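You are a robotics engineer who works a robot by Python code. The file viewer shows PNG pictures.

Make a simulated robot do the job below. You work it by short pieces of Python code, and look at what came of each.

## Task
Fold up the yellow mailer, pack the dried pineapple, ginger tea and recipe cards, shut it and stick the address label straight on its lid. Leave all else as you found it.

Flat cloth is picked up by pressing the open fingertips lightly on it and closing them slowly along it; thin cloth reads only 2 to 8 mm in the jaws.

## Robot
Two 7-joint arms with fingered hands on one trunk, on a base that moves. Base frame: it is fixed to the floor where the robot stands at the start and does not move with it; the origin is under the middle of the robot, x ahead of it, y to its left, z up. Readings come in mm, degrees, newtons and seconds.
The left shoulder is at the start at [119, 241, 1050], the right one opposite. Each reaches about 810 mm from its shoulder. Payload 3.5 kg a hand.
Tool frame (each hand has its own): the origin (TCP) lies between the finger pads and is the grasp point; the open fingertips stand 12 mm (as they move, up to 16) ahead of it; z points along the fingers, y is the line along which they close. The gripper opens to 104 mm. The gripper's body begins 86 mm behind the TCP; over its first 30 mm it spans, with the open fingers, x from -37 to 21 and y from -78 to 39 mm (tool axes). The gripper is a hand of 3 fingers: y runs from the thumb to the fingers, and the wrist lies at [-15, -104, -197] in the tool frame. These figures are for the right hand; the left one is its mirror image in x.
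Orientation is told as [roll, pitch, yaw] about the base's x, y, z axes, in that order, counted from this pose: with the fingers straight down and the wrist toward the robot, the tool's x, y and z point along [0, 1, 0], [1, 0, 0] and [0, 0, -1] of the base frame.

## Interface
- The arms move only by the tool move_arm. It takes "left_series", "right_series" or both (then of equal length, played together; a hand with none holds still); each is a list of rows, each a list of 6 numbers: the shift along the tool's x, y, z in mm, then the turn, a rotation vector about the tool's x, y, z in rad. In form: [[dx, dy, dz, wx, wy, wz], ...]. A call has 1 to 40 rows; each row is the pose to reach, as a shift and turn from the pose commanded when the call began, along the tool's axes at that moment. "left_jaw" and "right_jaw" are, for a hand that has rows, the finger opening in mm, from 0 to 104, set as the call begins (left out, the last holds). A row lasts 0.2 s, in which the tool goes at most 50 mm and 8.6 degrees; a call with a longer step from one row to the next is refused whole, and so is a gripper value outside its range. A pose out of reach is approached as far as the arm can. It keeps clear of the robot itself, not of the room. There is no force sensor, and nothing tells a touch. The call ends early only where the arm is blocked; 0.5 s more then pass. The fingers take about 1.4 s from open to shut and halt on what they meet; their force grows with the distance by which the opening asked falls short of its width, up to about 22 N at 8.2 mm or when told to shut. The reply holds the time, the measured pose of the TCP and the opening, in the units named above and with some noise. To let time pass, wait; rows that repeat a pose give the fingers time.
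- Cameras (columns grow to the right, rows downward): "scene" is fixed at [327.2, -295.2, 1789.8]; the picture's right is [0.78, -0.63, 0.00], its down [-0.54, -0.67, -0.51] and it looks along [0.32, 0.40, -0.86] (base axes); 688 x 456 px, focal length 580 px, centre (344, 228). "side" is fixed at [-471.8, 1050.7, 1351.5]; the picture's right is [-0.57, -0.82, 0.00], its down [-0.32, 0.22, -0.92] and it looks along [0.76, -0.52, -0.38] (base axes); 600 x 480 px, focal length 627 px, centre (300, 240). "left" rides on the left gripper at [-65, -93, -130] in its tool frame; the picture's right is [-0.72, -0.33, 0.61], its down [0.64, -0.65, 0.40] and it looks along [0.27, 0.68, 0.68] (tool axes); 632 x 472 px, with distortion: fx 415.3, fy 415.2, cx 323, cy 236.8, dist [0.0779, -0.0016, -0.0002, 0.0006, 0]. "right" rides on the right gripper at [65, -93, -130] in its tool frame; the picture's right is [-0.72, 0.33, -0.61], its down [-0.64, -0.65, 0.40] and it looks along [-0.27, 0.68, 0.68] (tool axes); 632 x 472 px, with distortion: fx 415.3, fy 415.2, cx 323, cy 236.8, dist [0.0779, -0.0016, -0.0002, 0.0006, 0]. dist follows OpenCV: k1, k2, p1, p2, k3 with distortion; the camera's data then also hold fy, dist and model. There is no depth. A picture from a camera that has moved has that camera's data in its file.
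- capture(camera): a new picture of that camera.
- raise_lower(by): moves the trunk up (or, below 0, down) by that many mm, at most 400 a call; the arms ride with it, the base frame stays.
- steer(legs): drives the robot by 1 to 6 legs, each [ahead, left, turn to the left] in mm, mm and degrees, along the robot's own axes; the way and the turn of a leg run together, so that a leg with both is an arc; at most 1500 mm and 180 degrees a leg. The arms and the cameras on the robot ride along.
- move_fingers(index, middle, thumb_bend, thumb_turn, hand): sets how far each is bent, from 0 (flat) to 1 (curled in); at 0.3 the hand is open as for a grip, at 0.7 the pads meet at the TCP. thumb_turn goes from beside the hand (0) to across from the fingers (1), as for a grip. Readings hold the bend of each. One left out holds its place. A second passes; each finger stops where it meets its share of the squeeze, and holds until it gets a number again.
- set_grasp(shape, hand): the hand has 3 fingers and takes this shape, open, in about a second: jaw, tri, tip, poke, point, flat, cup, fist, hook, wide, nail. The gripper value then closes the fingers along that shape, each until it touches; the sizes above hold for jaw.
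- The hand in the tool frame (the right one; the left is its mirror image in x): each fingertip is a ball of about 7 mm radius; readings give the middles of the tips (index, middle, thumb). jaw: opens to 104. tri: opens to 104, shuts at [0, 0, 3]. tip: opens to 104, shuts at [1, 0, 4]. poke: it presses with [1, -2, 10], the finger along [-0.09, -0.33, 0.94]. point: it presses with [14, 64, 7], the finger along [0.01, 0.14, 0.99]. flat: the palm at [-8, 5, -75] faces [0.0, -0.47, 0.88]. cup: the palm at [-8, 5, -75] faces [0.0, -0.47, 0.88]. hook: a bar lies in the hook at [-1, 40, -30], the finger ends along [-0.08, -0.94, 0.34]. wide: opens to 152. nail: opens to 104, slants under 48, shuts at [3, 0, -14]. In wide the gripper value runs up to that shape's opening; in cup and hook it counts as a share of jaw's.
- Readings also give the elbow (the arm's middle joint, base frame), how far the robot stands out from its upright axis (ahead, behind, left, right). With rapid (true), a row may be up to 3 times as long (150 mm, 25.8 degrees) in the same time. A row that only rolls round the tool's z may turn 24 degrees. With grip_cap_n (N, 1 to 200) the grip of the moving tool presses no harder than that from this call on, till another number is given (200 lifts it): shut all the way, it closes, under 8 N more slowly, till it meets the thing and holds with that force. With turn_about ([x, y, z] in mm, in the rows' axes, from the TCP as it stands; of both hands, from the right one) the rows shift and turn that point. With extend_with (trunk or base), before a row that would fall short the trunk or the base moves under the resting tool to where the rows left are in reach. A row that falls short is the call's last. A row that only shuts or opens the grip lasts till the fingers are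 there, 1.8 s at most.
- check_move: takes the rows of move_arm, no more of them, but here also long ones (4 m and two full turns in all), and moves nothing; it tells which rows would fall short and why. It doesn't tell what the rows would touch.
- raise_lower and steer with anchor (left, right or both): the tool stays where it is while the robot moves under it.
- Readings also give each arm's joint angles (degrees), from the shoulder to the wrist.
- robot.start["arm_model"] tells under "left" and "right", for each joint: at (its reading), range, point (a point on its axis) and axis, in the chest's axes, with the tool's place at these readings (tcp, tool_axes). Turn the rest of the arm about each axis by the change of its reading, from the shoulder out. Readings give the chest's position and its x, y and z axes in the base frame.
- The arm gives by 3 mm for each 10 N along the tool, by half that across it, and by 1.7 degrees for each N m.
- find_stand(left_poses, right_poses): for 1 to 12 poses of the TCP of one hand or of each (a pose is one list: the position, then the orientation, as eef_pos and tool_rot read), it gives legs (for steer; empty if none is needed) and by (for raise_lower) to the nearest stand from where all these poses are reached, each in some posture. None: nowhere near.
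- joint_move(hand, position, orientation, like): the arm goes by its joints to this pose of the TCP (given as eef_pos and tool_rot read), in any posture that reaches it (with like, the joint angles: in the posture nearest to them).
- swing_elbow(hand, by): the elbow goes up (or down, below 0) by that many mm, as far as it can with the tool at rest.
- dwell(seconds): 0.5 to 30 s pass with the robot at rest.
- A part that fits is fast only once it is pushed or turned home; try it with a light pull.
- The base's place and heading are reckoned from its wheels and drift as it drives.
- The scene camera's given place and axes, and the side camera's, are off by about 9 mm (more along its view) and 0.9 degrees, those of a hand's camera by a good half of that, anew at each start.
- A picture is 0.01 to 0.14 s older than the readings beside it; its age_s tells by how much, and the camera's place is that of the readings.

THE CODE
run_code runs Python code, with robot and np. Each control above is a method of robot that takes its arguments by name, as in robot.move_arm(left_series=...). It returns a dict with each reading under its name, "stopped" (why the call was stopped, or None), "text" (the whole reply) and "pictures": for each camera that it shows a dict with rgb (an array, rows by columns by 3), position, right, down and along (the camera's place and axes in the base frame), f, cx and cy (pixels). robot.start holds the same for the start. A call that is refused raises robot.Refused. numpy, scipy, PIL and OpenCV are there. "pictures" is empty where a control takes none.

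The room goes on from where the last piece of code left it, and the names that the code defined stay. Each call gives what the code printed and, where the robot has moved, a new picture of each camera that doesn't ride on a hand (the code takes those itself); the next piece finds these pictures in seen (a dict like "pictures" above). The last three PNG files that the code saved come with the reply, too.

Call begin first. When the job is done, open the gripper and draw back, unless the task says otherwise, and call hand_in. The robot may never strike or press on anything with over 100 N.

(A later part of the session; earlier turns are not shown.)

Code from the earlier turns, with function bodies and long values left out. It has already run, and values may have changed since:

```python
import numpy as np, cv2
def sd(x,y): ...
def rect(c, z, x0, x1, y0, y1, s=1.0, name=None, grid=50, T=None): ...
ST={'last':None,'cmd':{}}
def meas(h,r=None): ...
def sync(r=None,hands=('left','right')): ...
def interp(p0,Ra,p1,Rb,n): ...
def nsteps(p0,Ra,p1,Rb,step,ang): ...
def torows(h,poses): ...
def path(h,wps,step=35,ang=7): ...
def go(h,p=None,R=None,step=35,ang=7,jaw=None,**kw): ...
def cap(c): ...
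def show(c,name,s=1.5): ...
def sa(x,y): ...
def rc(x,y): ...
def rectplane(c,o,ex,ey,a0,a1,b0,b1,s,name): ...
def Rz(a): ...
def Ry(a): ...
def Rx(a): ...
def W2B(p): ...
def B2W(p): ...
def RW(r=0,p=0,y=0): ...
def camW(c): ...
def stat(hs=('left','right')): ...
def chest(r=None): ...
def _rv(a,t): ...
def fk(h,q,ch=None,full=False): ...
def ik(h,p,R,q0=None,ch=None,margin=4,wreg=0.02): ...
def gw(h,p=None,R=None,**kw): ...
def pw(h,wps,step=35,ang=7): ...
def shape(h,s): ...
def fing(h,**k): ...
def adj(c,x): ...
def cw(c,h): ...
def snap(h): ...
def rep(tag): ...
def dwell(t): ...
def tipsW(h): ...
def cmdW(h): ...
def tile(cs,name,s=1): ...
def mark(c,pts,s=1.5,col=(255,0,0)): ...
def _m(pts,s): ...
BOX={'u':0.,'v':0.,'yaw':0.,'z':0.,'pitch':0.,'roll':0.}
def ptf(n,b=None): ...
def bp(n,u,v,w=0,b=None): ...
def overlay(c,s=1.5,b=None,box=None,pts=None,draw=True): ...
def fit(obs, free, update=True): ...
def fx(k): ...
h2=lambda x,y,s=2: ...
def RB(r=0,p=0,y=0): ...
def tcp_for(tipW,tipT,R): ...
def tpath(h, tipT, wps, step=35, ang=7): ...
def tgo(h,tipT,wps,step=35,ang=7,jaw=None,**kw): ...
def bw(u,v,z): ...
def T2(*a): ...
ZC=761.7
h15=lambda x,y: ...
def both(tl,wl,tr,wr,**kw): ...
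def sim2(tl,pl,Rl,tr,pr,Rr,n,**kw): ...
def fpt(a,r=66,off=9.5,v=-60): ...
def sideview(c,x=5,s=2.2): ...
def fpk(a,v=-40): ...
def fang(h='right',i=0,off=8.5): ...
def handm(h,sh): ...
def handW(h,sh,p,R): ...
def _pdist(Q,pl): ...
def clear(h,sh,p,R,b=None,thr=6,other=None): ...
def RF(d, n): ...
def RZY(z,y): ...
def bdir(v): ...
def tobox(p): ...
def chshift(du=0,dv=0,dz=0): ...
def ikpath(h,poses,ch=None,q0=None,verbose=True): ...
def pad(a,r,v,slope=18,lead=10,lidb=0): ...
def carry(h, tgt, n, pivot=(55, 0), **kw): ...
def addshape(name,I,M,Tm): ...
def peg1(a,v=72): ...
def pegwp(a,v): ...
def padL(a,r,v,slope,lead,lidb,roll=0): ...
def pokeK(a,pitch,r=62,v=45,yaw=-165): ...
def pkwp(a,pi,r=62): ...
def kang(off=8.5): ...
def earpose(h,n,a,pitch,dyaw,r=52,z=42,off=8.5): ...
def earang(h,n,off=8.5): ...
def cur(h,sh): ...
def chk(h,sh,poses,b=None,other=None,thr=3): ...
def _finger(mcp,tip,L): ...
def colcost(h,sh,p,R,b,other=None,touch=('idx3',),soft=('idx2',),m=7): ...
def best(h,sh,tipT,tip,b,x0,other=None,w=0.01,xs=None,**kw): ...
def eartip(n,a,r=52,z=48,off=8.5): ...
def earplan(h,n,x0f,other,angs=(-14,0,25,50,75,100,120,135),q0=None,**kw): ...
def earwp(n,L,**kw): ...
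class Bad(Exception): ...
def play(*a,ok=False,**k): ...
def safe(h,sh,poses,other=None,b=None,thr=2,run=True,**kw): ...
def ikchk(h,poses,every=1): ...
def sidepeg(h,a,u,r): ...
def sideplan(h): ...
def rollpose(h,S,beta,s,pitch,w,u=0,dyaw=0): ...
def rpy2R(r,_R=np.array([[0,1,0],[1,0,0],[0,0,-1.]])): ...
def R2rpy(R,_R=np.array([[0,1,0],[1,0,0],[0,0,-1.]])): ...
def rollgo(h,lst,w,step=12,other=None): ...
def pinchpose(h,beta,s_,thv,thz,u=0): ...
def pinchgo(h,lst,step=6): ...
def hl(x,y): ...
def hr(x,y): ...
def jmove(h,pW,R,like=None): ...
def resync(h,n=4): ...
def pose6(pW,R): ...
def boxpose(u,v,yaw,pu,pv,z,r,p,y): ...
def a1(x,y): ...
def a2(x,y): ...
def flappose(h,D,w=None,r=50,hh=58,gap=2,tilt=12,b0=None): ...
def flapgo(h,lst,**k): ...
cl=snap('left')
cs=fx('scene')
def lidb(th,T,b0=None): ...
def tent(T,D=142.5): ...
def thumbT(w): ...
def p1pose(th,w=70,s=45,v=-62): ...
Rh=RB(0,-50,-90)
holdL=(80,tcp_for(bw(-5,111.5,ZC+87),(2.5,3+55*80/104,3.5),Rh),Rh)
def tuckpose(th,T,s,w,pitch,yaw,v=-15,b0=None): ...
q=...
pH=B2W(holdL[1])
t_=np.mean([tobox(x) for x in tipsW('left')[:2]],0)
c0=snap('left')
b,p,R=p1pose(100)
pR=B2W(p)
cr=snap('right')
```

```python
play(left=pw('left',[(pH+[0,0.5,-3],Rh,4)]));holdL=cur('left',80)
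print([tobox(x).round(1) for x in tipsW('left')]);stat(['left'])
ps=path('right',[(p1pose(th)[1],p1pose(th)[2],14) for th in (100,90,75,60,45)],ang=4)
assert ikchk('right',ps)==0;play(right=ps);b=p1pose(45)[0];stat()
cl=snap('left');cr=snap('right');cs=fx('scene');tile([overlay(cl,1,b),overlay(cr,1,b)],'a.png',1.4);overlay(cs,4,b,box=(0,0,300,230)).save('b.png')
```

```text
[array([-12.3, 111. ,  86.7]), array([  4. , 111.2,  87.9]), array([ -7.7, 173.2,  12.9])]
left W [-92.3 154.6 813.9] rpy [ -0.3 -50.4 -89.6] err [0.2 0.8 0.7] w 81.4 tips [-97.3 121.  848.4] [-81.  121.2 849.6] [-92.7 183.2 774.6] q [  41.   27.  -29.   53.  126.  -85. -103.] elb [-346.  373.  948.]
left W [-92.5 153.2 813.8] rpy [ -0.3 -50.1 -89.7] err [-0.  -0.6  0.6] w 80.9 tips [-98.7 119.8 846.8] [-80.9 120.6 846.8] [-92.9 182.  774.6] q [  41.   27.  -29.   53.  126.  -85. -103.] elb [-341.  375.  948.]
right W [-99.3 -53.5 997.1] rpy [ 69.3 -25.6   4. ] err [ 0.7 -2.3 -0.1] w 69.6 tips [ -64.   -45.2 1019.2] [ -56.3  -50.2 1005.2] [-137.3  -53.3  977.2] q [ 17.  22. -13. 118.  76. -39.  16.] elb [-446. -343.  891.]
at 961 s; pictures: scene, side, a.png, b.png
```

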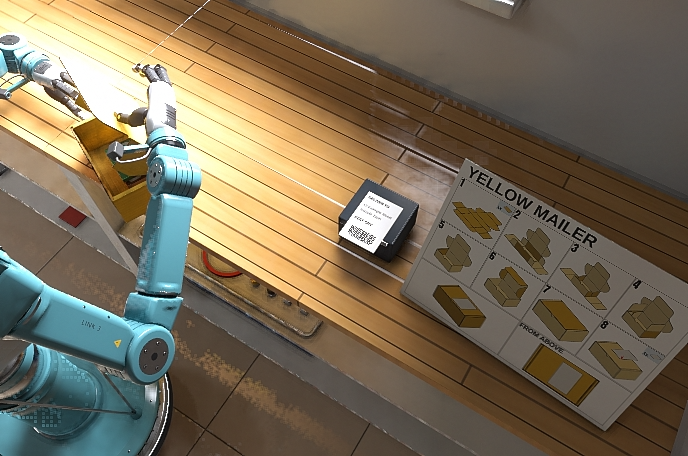

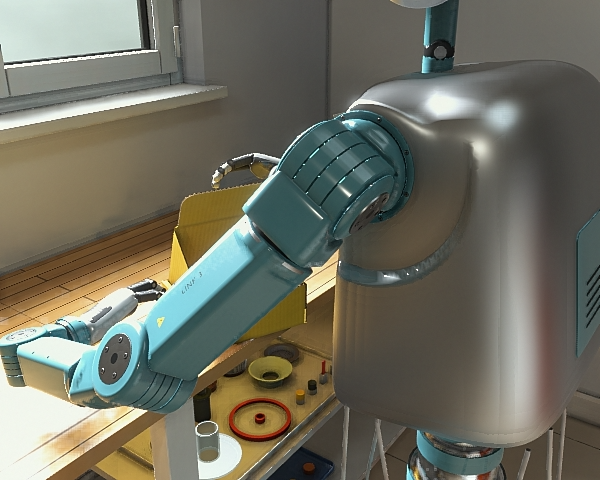

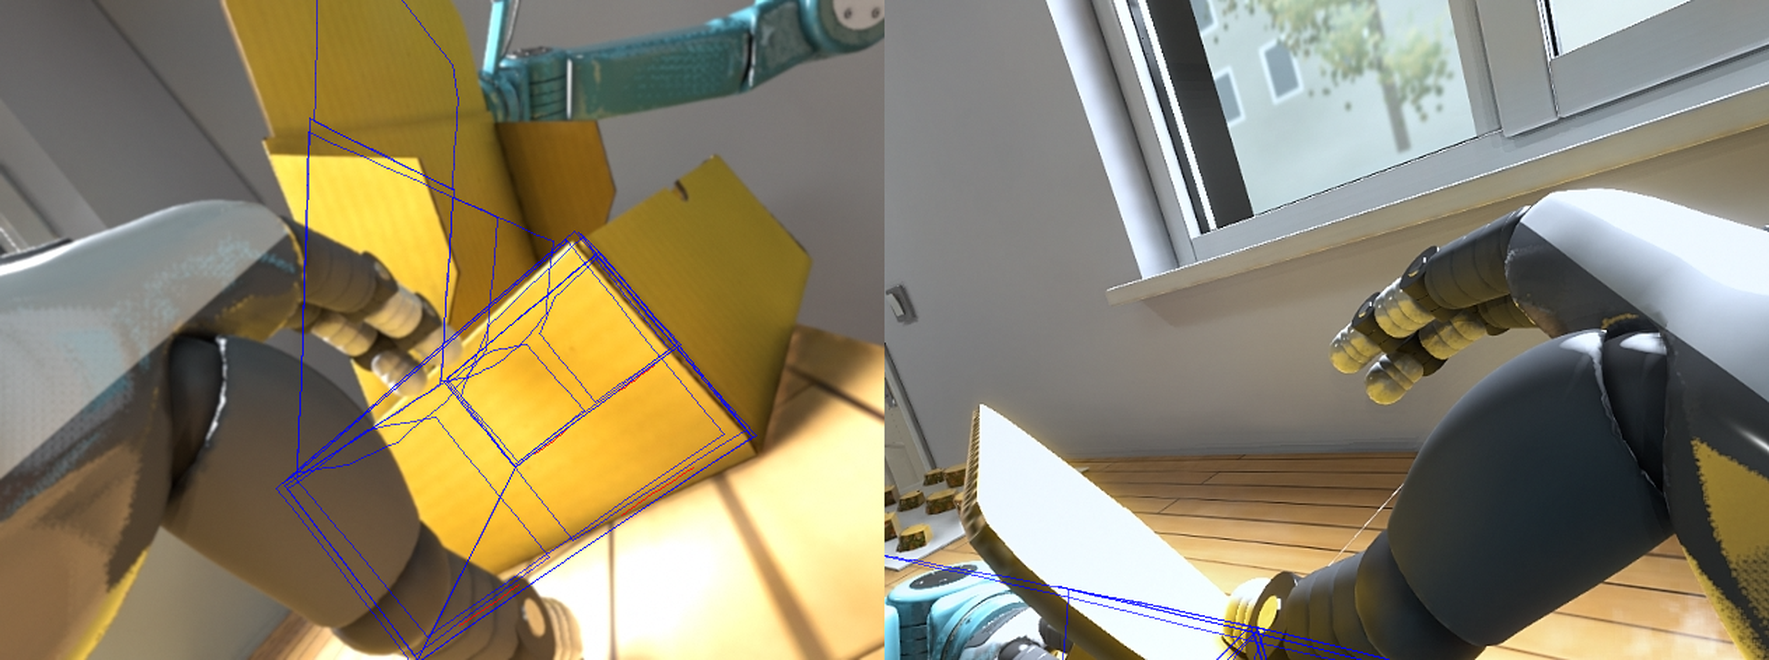

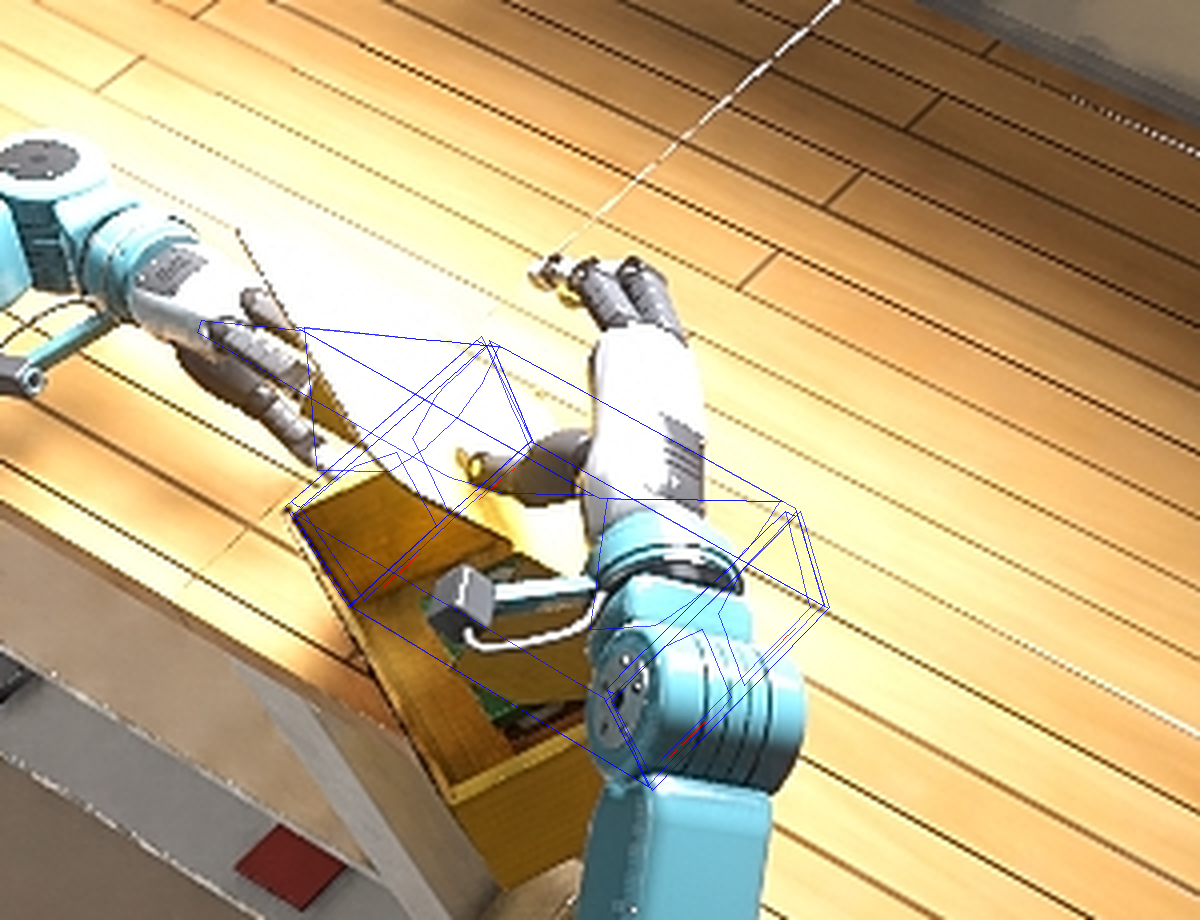

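```python
BOX.update(yaw=-25,u=-130,v=20,Ld=18)
fit([(cl,('B',-71,110.5),hl(755,450)),(cl,('B',-71,-110.5),hl(812,256)),(cl,('F',-152,-108),hl(716,154)),(cl,('F',-152,108),hl(588,236)),(cl,('Ld',291,99),hl(264,139)),(cl,('DL',259,172),hl(420,157)),(cl,('DL',211,172),hl(459,271)),(cl,('DR',211,-172),hl(617,190)),
(cs,('SR',-72,-192),(450/4,803/4)),(cs,('B',-71,-110.5),(505/4,888/4)),(cs,('SL',-72,192),(293/4,512/4))],['u','v','yaw','Ld','DL','DR'])
tile([overlay(cl,1),overlay(cr,1)],'a.png',1.4);overlay(cs,4,box=(0,0,300,260)).save('b.png')
print([tobox(x).round(1) for x in tipsW('left')],[tobox(x).round(1) for x in tipsW('right')]);print(bw(-71,-110,0),bw(-71,110,0))
```

```text
{'u': -133.7, 'v': -6.5, 'yaw': -23.4, 'Ld': 26.6, 'DL': 93.5, 'DR': 90.8} res [-2.2 -5.5 -0.1  0.7  0.5 -0.8 -7.5 -2.7 -0.4 -2.2 -0.9 -3.9  0.6  0.6
  0.9  1.7  0.7  0.6  0.6  0.5 -2.1 -2.5]
[array([-18. , 129.8,  85.1]), array([ -2. , 137.6,  85.1]), array([-37.5, 189.1,  12.9])] [array([ 79.4,  -7.8, 257.5]), array([ 88.4,  -9.3, 243.5]), array([ 15.3, -44.4, 215.5])]
[-242.6  -79.2    0. ] [-155.1  122.7    0. ]
at 961 s; pictures: a.png, b.png
```

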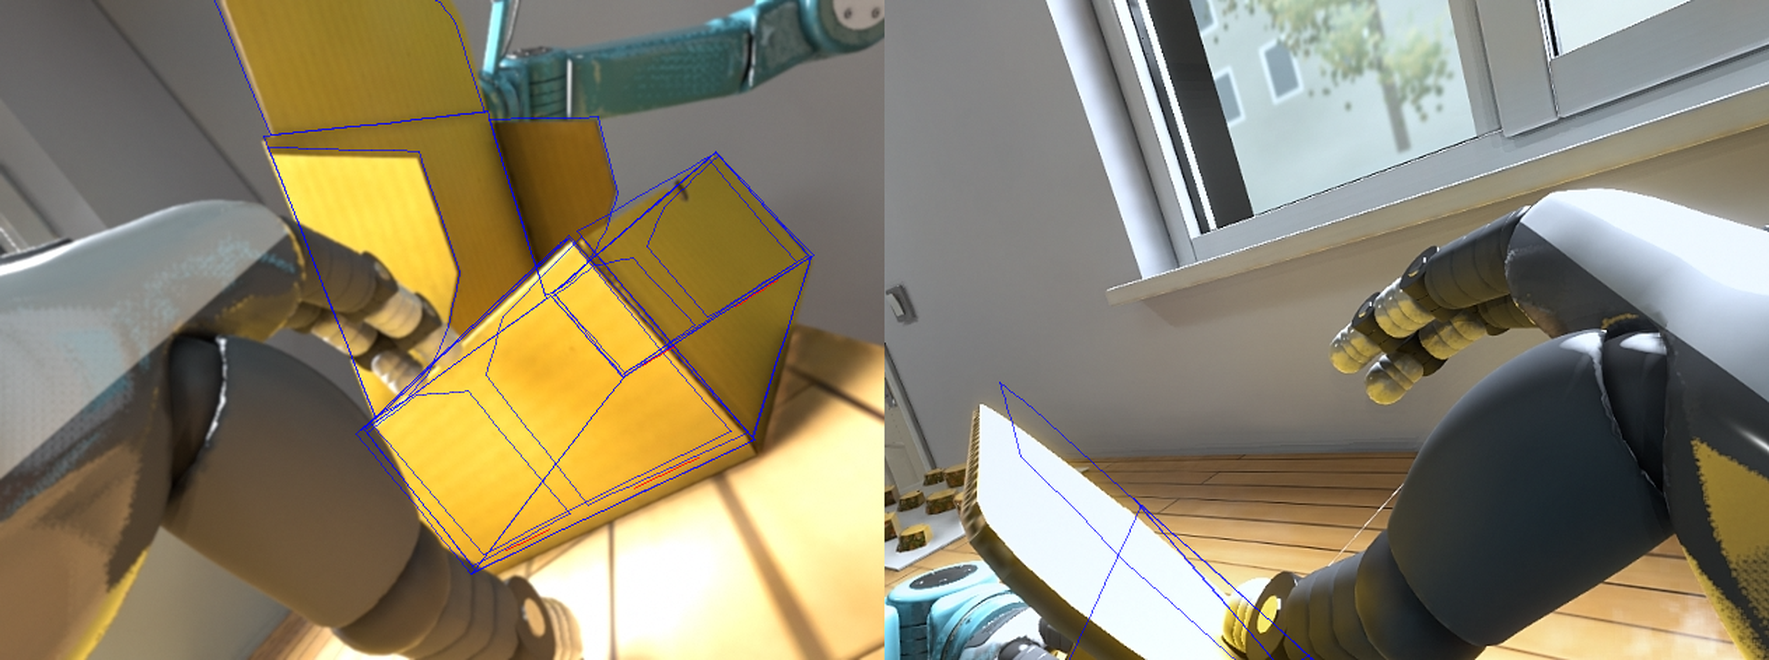

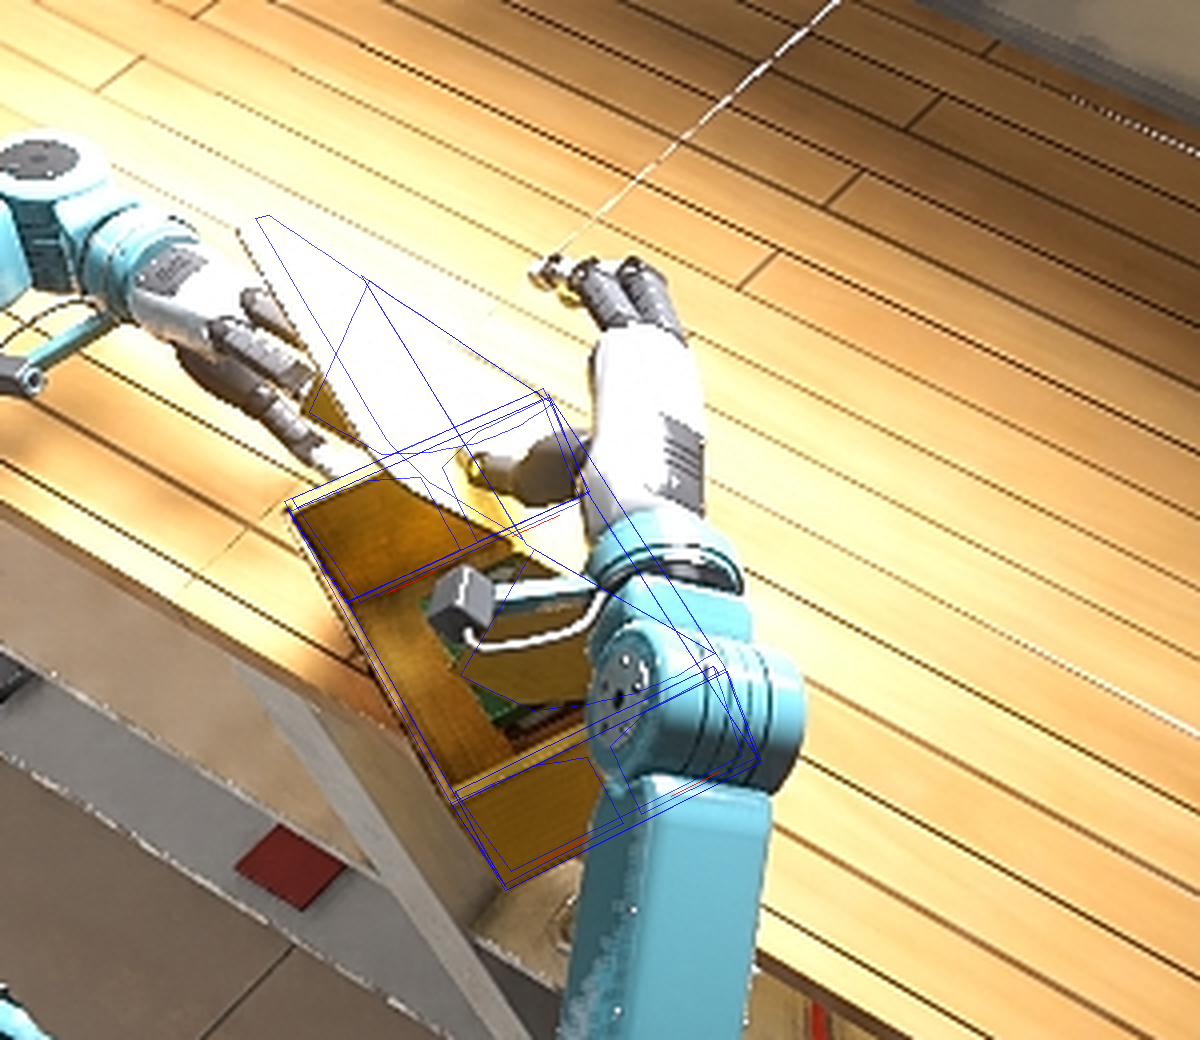

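```python
p0=cmdW('right');nb=bdir([1,0,0])
play(right=pw('right',[(p0+nb*45+[0,0,22],None,7),(p0+nb*100+[0,0,38],None,10),(p0+nb*125+[0,-10,42],None,12)]))
BOX.update(Ld=6)
play(left=pw('left',[(cmdW('left')+[0,25,25],None,12)]))
cl=snap('left');cr=snap('right');cs=fx('scene');tile([overlay(cl,1),overlay(cr,1)],'a.png',1.4);overlay(cs,4,box=(0,0,300,260)).save('b.png');stat()
```

```text
left W [-92.3 178.  838.8] rpy [ -0.2 -50.1 -89.7] err [ 0.2 -0.8  0.6] w 81.3 tips [-98.4 144.5 871.8] [-80.9 144.8 873. ] [-92.7 206.8 799.6] q [  41.   31.  -27.   57.  127.  -87. -100.] elb [-350.  393.  956.]
right W [  15.  -112.3 1038.6] rpy [ 69.2 -25.5   4.1] err [ 0.3 -1.4 -0.6] w 74.1 tips [  50.4 -104.  1060.7] [  58.  -108.9 1046.6] [ -23.3 -111.3 1018.8] q [ 39.  23. -10.  92.  91. -48.   5.] elb [-344. -344.  943.]
at 966 s; pictures: scene, side, a.png, b.png
```

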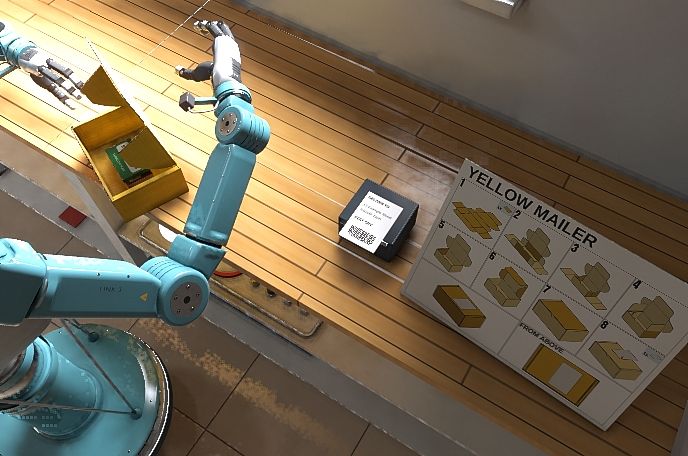

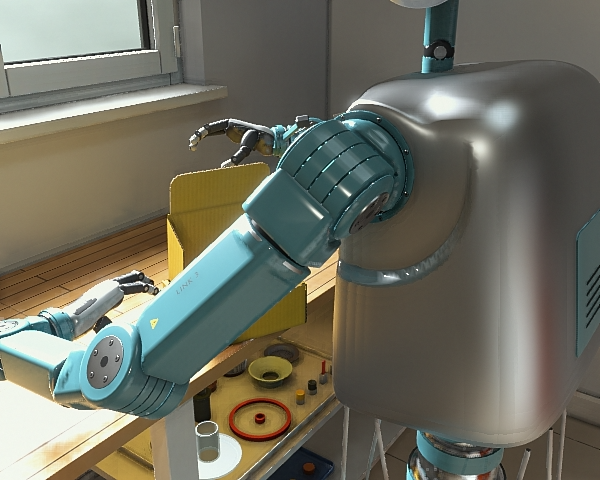

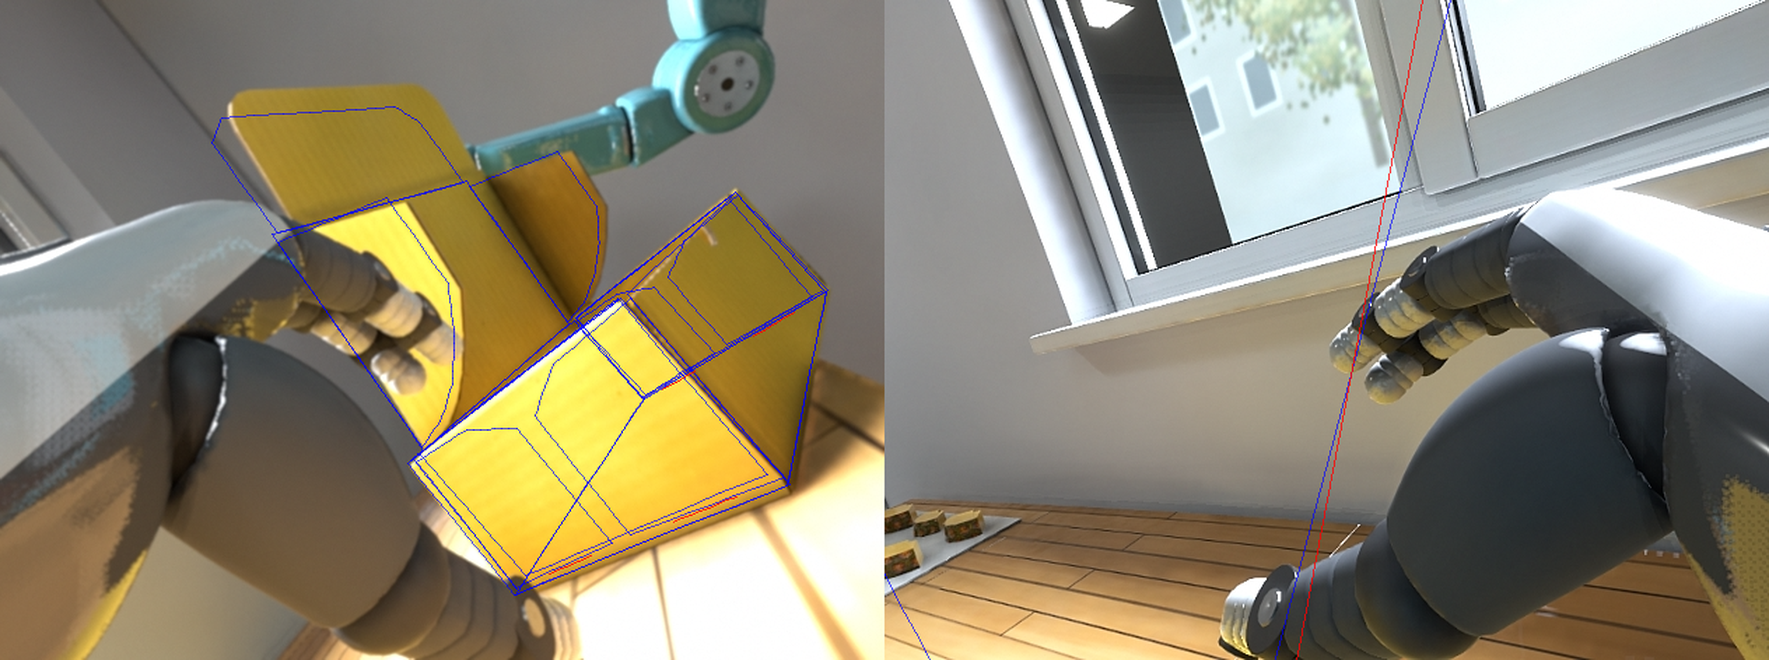

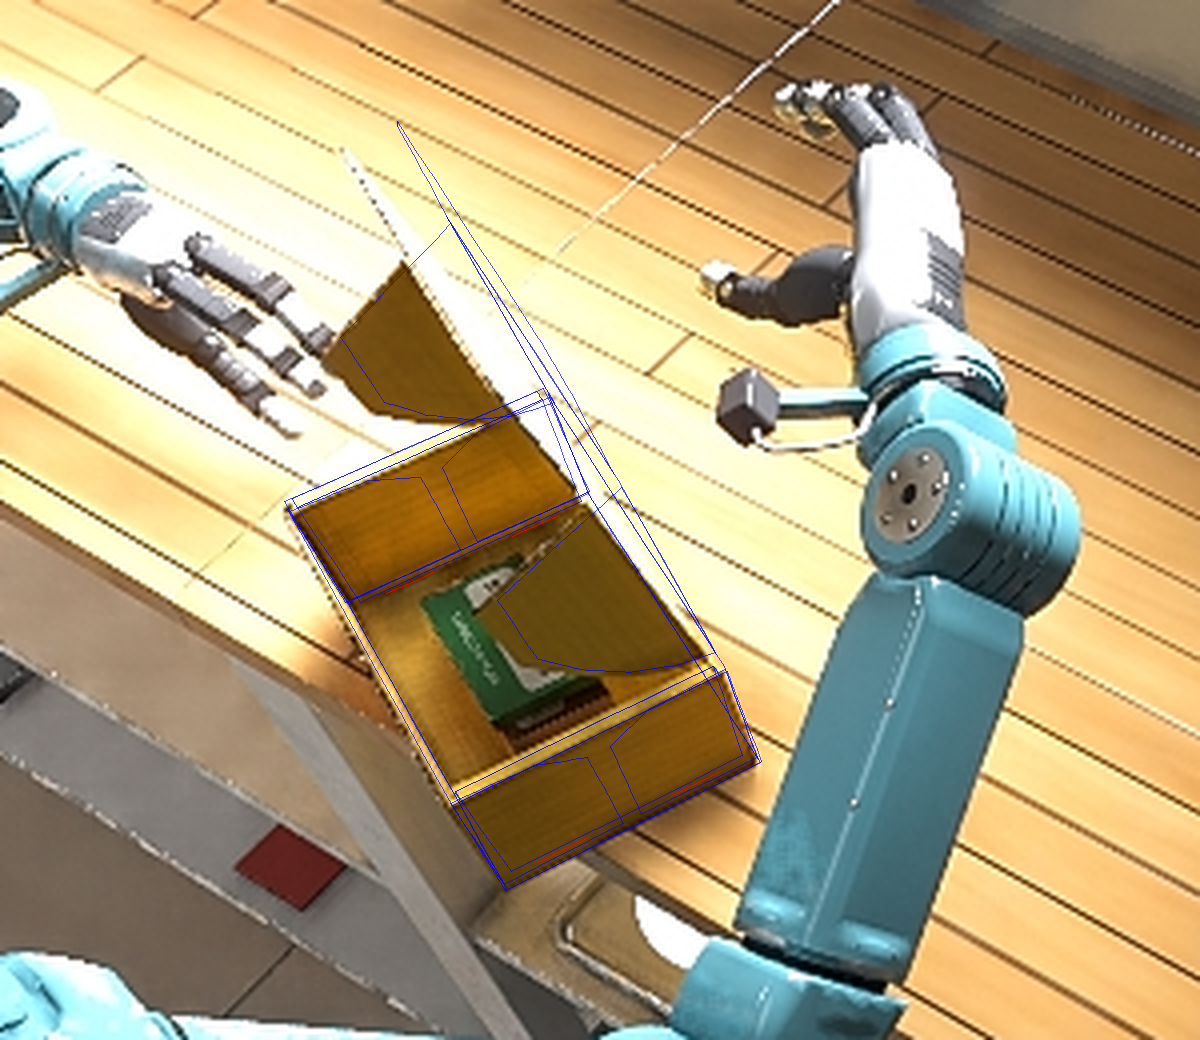

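```python
fit([(cl,('B',-71,110.5),hl(790,489)),(cl,('B',-71,-110.5),hl(827,291)),(cl,('F',-152,-108),hl(736,190)),(cl,('F',-152,108),hl(627,300)),(cl,('DL',259,172),hl(405,200)),(cl,('DL',211,172),hl(460,315)),(cl,('DR',211,-172),hl(608,207)),(cl,('T',350,95),hl(229,112)),
(cs,('SR',-72,-192),(450/4,803/4)),(cs,('B',-71,-110.5),(505/4,888/4)),(cs,('SL',-72,192),(293/4,512/4)),(cs,('Ld',291,99),(404/4,263/4))],['u','v','yaw','Ld','DL','DR','T'])
other=cur('left',80)
safe('right',70,pw('right',[([20,-230,1030],None,25),([-130,-270,980],RW(35,-10,10),25),([-215,-150,915],RW(0,0,0),25)]),other,thr=12,rj=40)
safe('right',40,pw('right',[(bw(-74,12,885),RB(0,0,0),20),(bw(-73,12,858),None,15)]),other,thr=12);stat(['right'])
cl=snap('left');cr=snap('right');tile([overlay(cl,1),overlay(cr,1)],'a.png',1.4)
print([tobox(x).round(1) for x in tipsW('right')])
```

```text
{'u': -134.0, 'v': -5.0, 'yaw': -23.7, 'Ld': 15.6, 'DL': 82.5, 'DR': 98.3, 'T': -8.7} res [-1.   0.   1.3  0.1  1.2  1.5 -0.2 -3.3 -0.3  4.  -1.  -5.1  4.   7.
  1.1  0.6 -0.2  0.4 -0.3  0.2 -2.5 -2.9 -0.4 -5.7]
right hand would fall short: row 16, 17, 18, 19 (row 16: joint 4 at its end (1 is at the shoulder); short by 4.0 mm and 1.0 degrees; the last pose is in reach with the trunk moved by 50.0 mm; with extend_with the robot looks for a place from which the rows are in reach)
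right fingertips at the last pose, as now bent (base frame): [[451.0, 412.0, 911.0], [456.0, 396.0, 911.0], [372.0, 379.0, 911.0]]
Traceback (most recent call last):
  File "code151", line 4, in <module>
    safe('right',70,pw('right',[([20,-230,1030],None,25),([-130,-270,980],RW(35,-10,10),25),([-215,-150,915],RW(0,0,0),25)]),other,thr=12,rj=40)
    ~~~~^^^^^^^^^^^^^^^^^^^^^^^^^^^^^^^^^^^^^^^^^^^^^^^^^^^^^^^^^^^^^^^^^^^^^^^^^^^^^^^^^^^^^^^^^^^^^^^^^^^^^^^^^^^^^^^^^^^^^^^^^^^^^^^^^^^^^^^^
Bad: ik
at 966 s; pictures: scene, side
```

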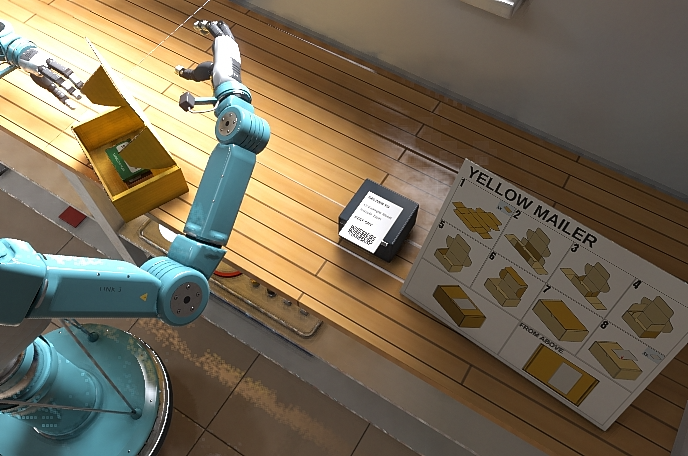

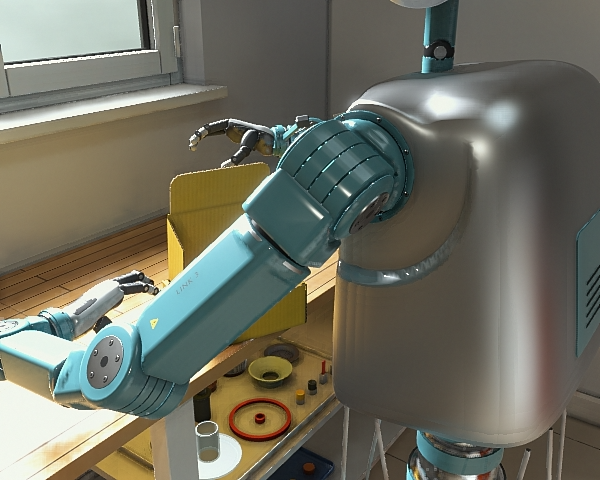

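```python
BOX.update(DL=90,DR=96,T=-4,Ld=13)
safe('right',70,pw('right',[([60,-230,1025],RW(81,0,0),25)]),thr=12)
other=cur('right',70)
safe('left',80,pw('left',[([-130,210,880],RW(0,-35,-75),25),([-205,140,900],RW(0,-10,-45),25),(bw(-76,-5,885),RB(0,0,0),20),(bw(-73,-5,858),None,15)]),other,thr=12,lj=40);stat(['left'])
cl=snap('left');cr=snap('right');tile([overlay(cl,1),overlay(cr,1)],'a.png',1.4)
print([tobox(x).round(1) for x in tipsW('left')])
```

```text
left W [-203.3   18.8  857.4] rpy [ -0.1   0.3 -23.6] err [-0.5 -0.9 -0.6] w 39.5 tips [-180.7    2.4  853.4] [-174.2   17.9  852.8] [-229.7   29.4  854.6] q [  40.   18.  -60.  130.   12. -100.   46.] elb [-349.  315.  920.]
[array([-45.8, -12. ,  91.7]), array([-46. ,   4.8,  91.1]), array([-101.5,   -6.9,   92.9])]
at 972 s; pictures: scene, side, a.png
```

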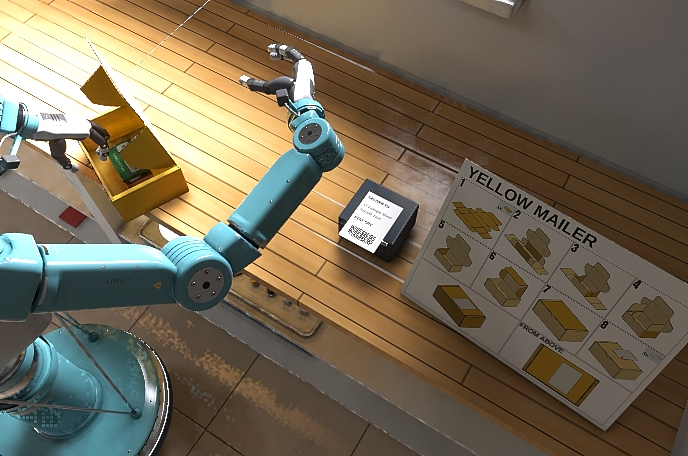

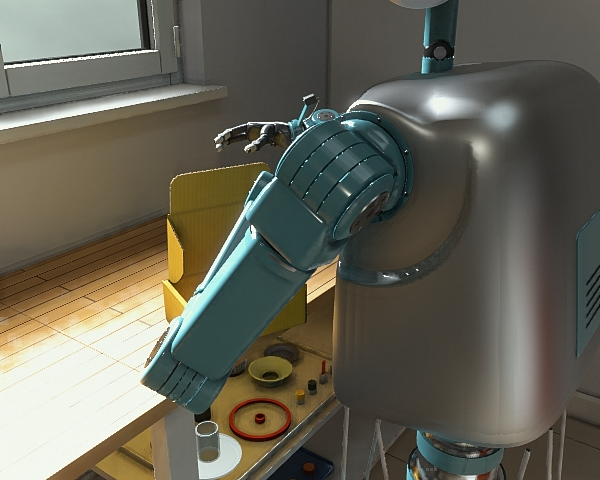

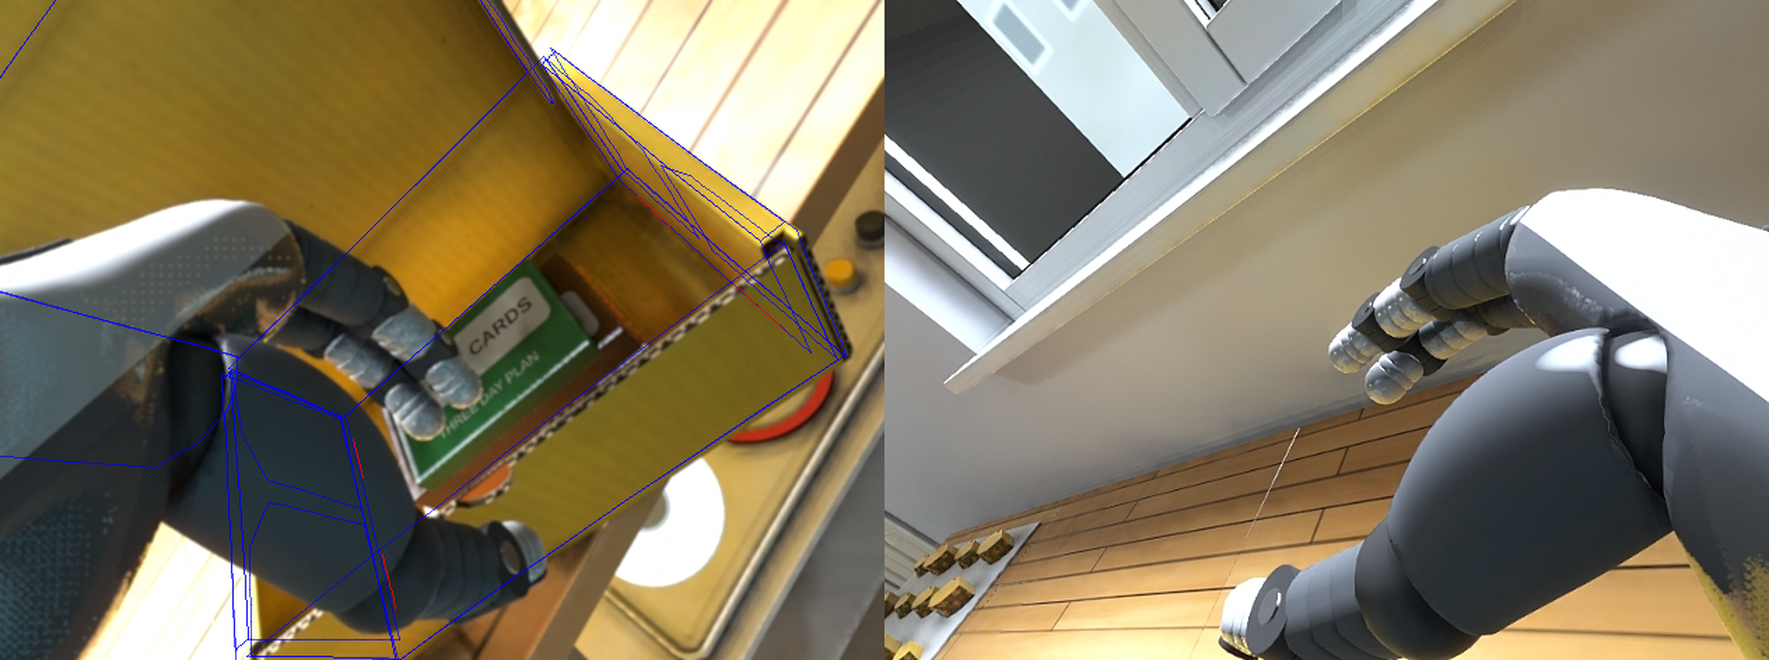

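```python
safe('left',26,pw('left',[(bw(-72.5,-35,858),None,15),(bw(-72.5,-35,824),None,10)]),other,thr=4,lj=26)
play(left=[ST['cmd']['left']]*4,lj=0,grip_cap_n=200);print(ST['last']['left_grip_width'])
a0=np.array([BOX['u'],BOX['v'],BOX['yaw']]);a1=np.array([-80,10,3.])
L1=[]
for t in np.linspace(0,1,17)[1:]:
    q,R=boxpose(*(a0+(a1-a0)*t),-72.5,-35,824,0,0,0);L1.append((W2B(q),R))
assert ikchk('left',L1)==0
play(left=L1);BOX.update(u=-80,v=10,yaw=0);stat()
cl=snap('left');cr=snap('right');cs=fx('scene');tile([overlay(cl,1),overlay(cr,1)],'a.png',1.4);overlay(cs,4,box=(0,0,300,260)).save('b.png')
```

```text
0.2
left W [-150.8  -27.7  824.2] rpy [-0.2 -0.1  2.7] err [-0.3  1.   0.2] w 0.2 tips [-145.8  -29.8  821.3] [-145.5  -18.1  820.4] [-157.5  -28.   822.2] q [  40.    1.  -62.  106.   -6. -104.   63.] elb [-344.  228.  914.]
right W [  60.  -231.4 1024.1] rpy [81.  -0.3  0.1] err [-0.  -1.4 -0.9] w 74.1 tips [ 101.8 -226.6 1029.8] [ 102.4 -228.7 1013.3] [  17.1 -227.5 1023.2] q [ 50.  30.  -6.  65. 101. -64.  16.] elb [-314. -380.  989.]
at 980 s; pictures: scene, side, a.png, b.png
```

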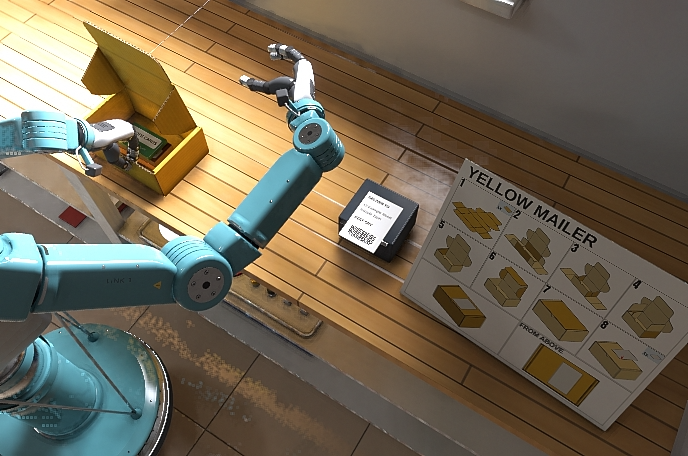

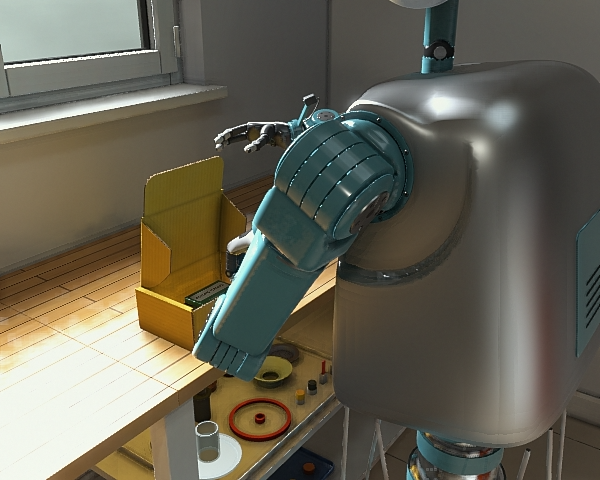

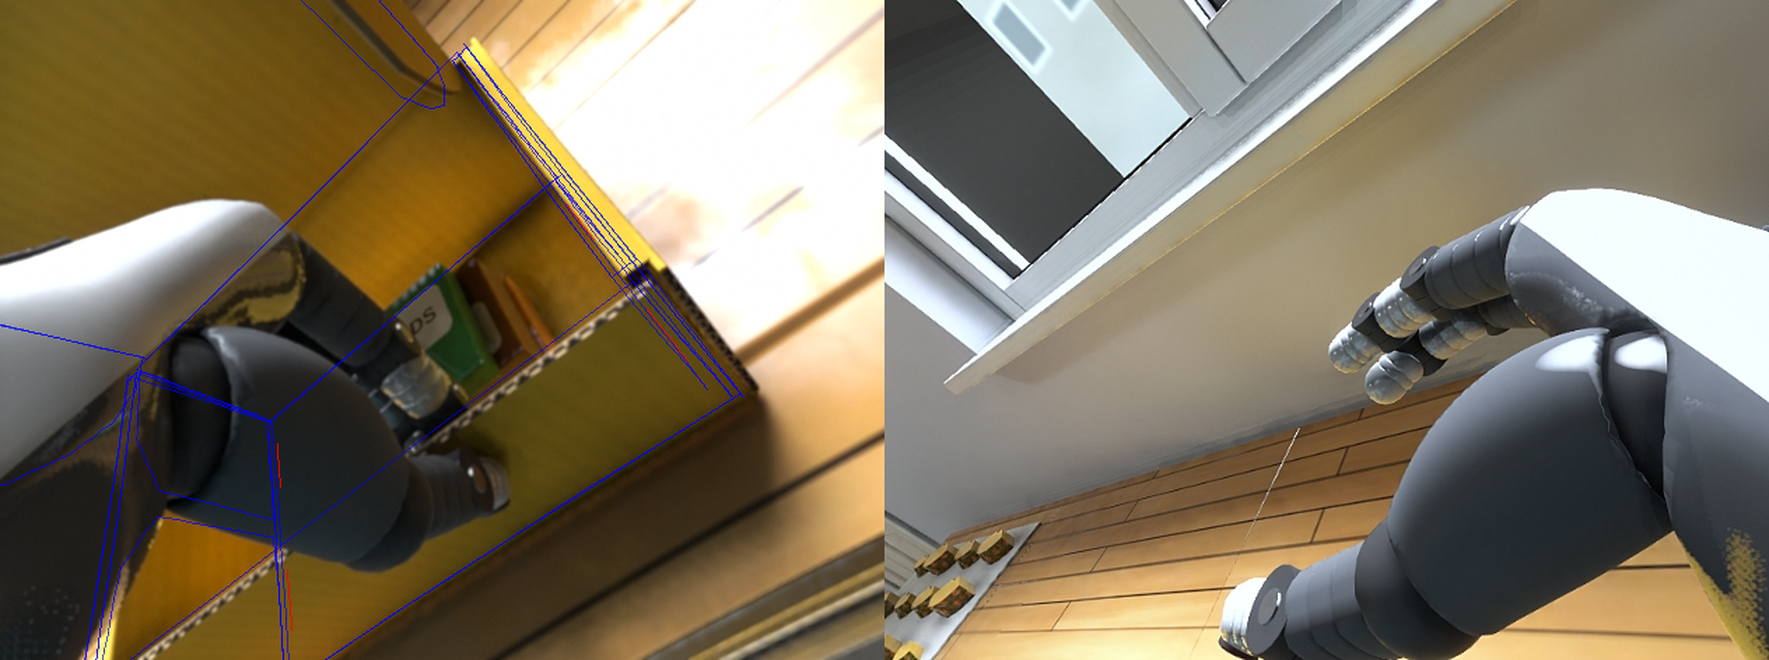

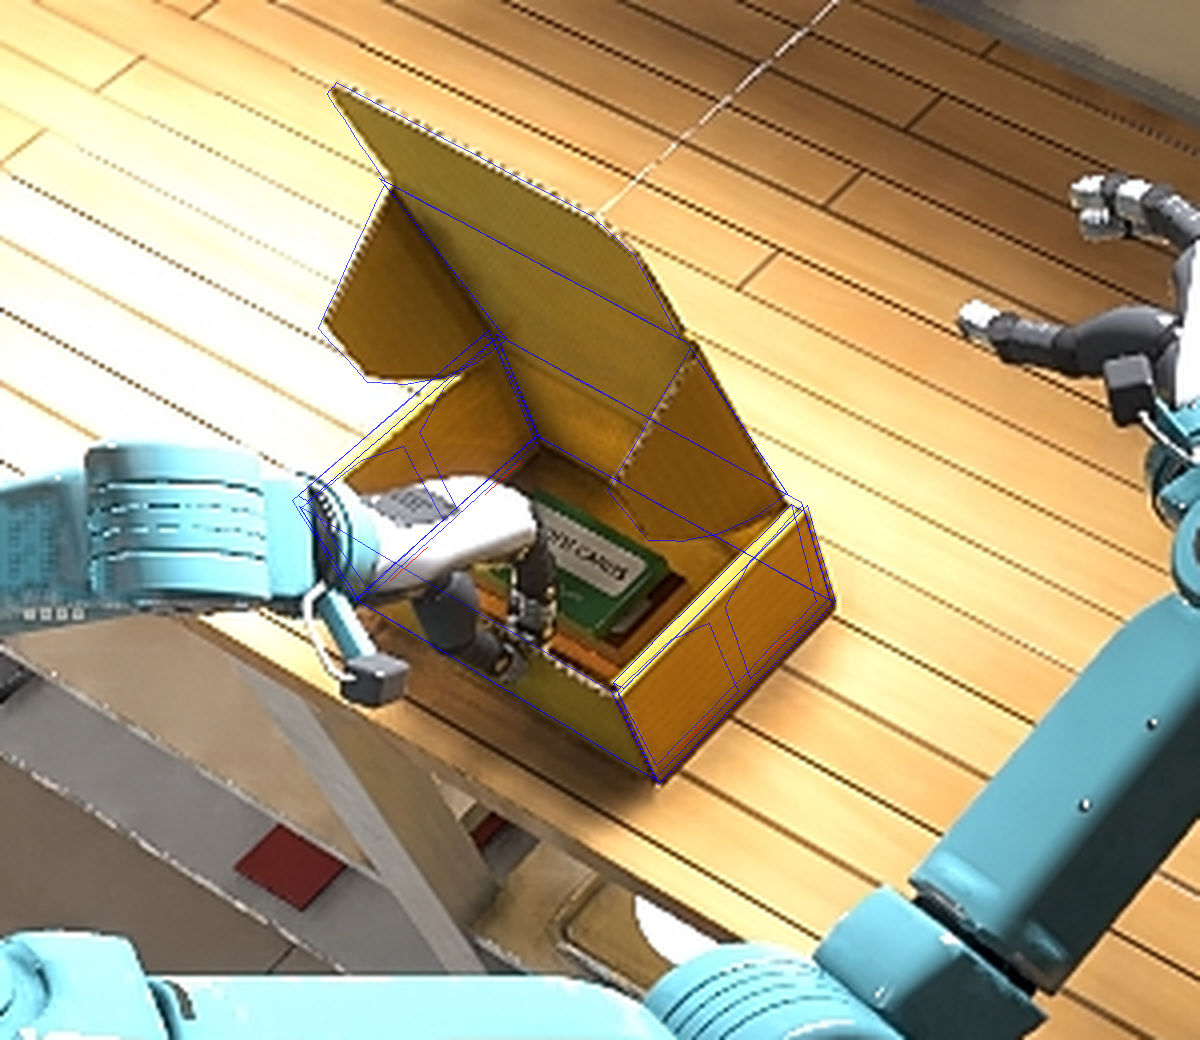

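```python
BOX.update(v=7.5,T=-2)
gw('left',cmdW('left')-[0,0,2]);holdL=cur('left',0)
def p1s(th): return float(np.interp(th,[0,50,80],[30,55,55]))
for th in (88,70,60,50,45,40):
    b,p,R=p1pose(th,s=p1s(th));print(th,clear('right',70,p,R,b,5,holdL),'L',clear('left',*holdL,b,25))
b,p,R=p1pose(88,s=55)
safe('right',70,path('right',[(W2B(B2W(p)+[0,-70,0]),R,25),(p,R,15)]),holdL,thr=4)
ps=path('right',[(p1pose(th,s=p1s(th))[1],p1pose(th)[2],12) for th in (78,68,58,48)],ang=4)
assert ikchk('right',ps)==0;play(right=ps);b=p1pose(48)[0];stat()
cl=snap('left');cr=snap('right');cs=fx('scene');tile([overlay(cl,1,b),overlay(cr,1,b)],'a.png',1.4);overlay(cs,4,b,box=(0,0,300,230)).save('b.png')
```

```text
88 {'T': ('th2', -4)} L {'F': ('th3', -7)}
70 {'T': ('th2', -3)} L {'F': ('th3', -7)}
60 {'T': ('th2', -2)} L {'F': ('th3', -7)}
50 {'T': ('th2', -1)} L {'F': ('th3', -7)}
45 {'T': ('th2', -1)} L {'F': ('th3', -7)}
40 {'T': ('th3', -1)} L {'F': ('th3', -7), 'Ld': ('palm', 17), 'T': ('wrist', 10)}
left W [-150.9  -27.2  824. ] rpy [-0.2  0.1  2.9] err [-0.3  1.6  2. ] w 0.2 tips [-147.2  -34.6  820.8] [-145.5  -17.5  820.2] [-158.2  -27.5  821.6] q [  40.    1.  -62.  106.   -6. -104.   63.] elb [-346.  227.  914.]
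right W [ -92.1  -56.1 1009.6] rpy [ 70.3 -24.    3.6] err [ 1.1 -2.2  0.5] w 70.5 tips [ -56.1  -48.2 1030.8] [ -48.9  -52.9 1016.5] [-130.7  -55.1  991.5] q [ 21.  28. -17. 118.  76. -35.  23.] elb [-429. -368.  906.]
at 986 s; pictures: scene, side, a.png, b.png
```

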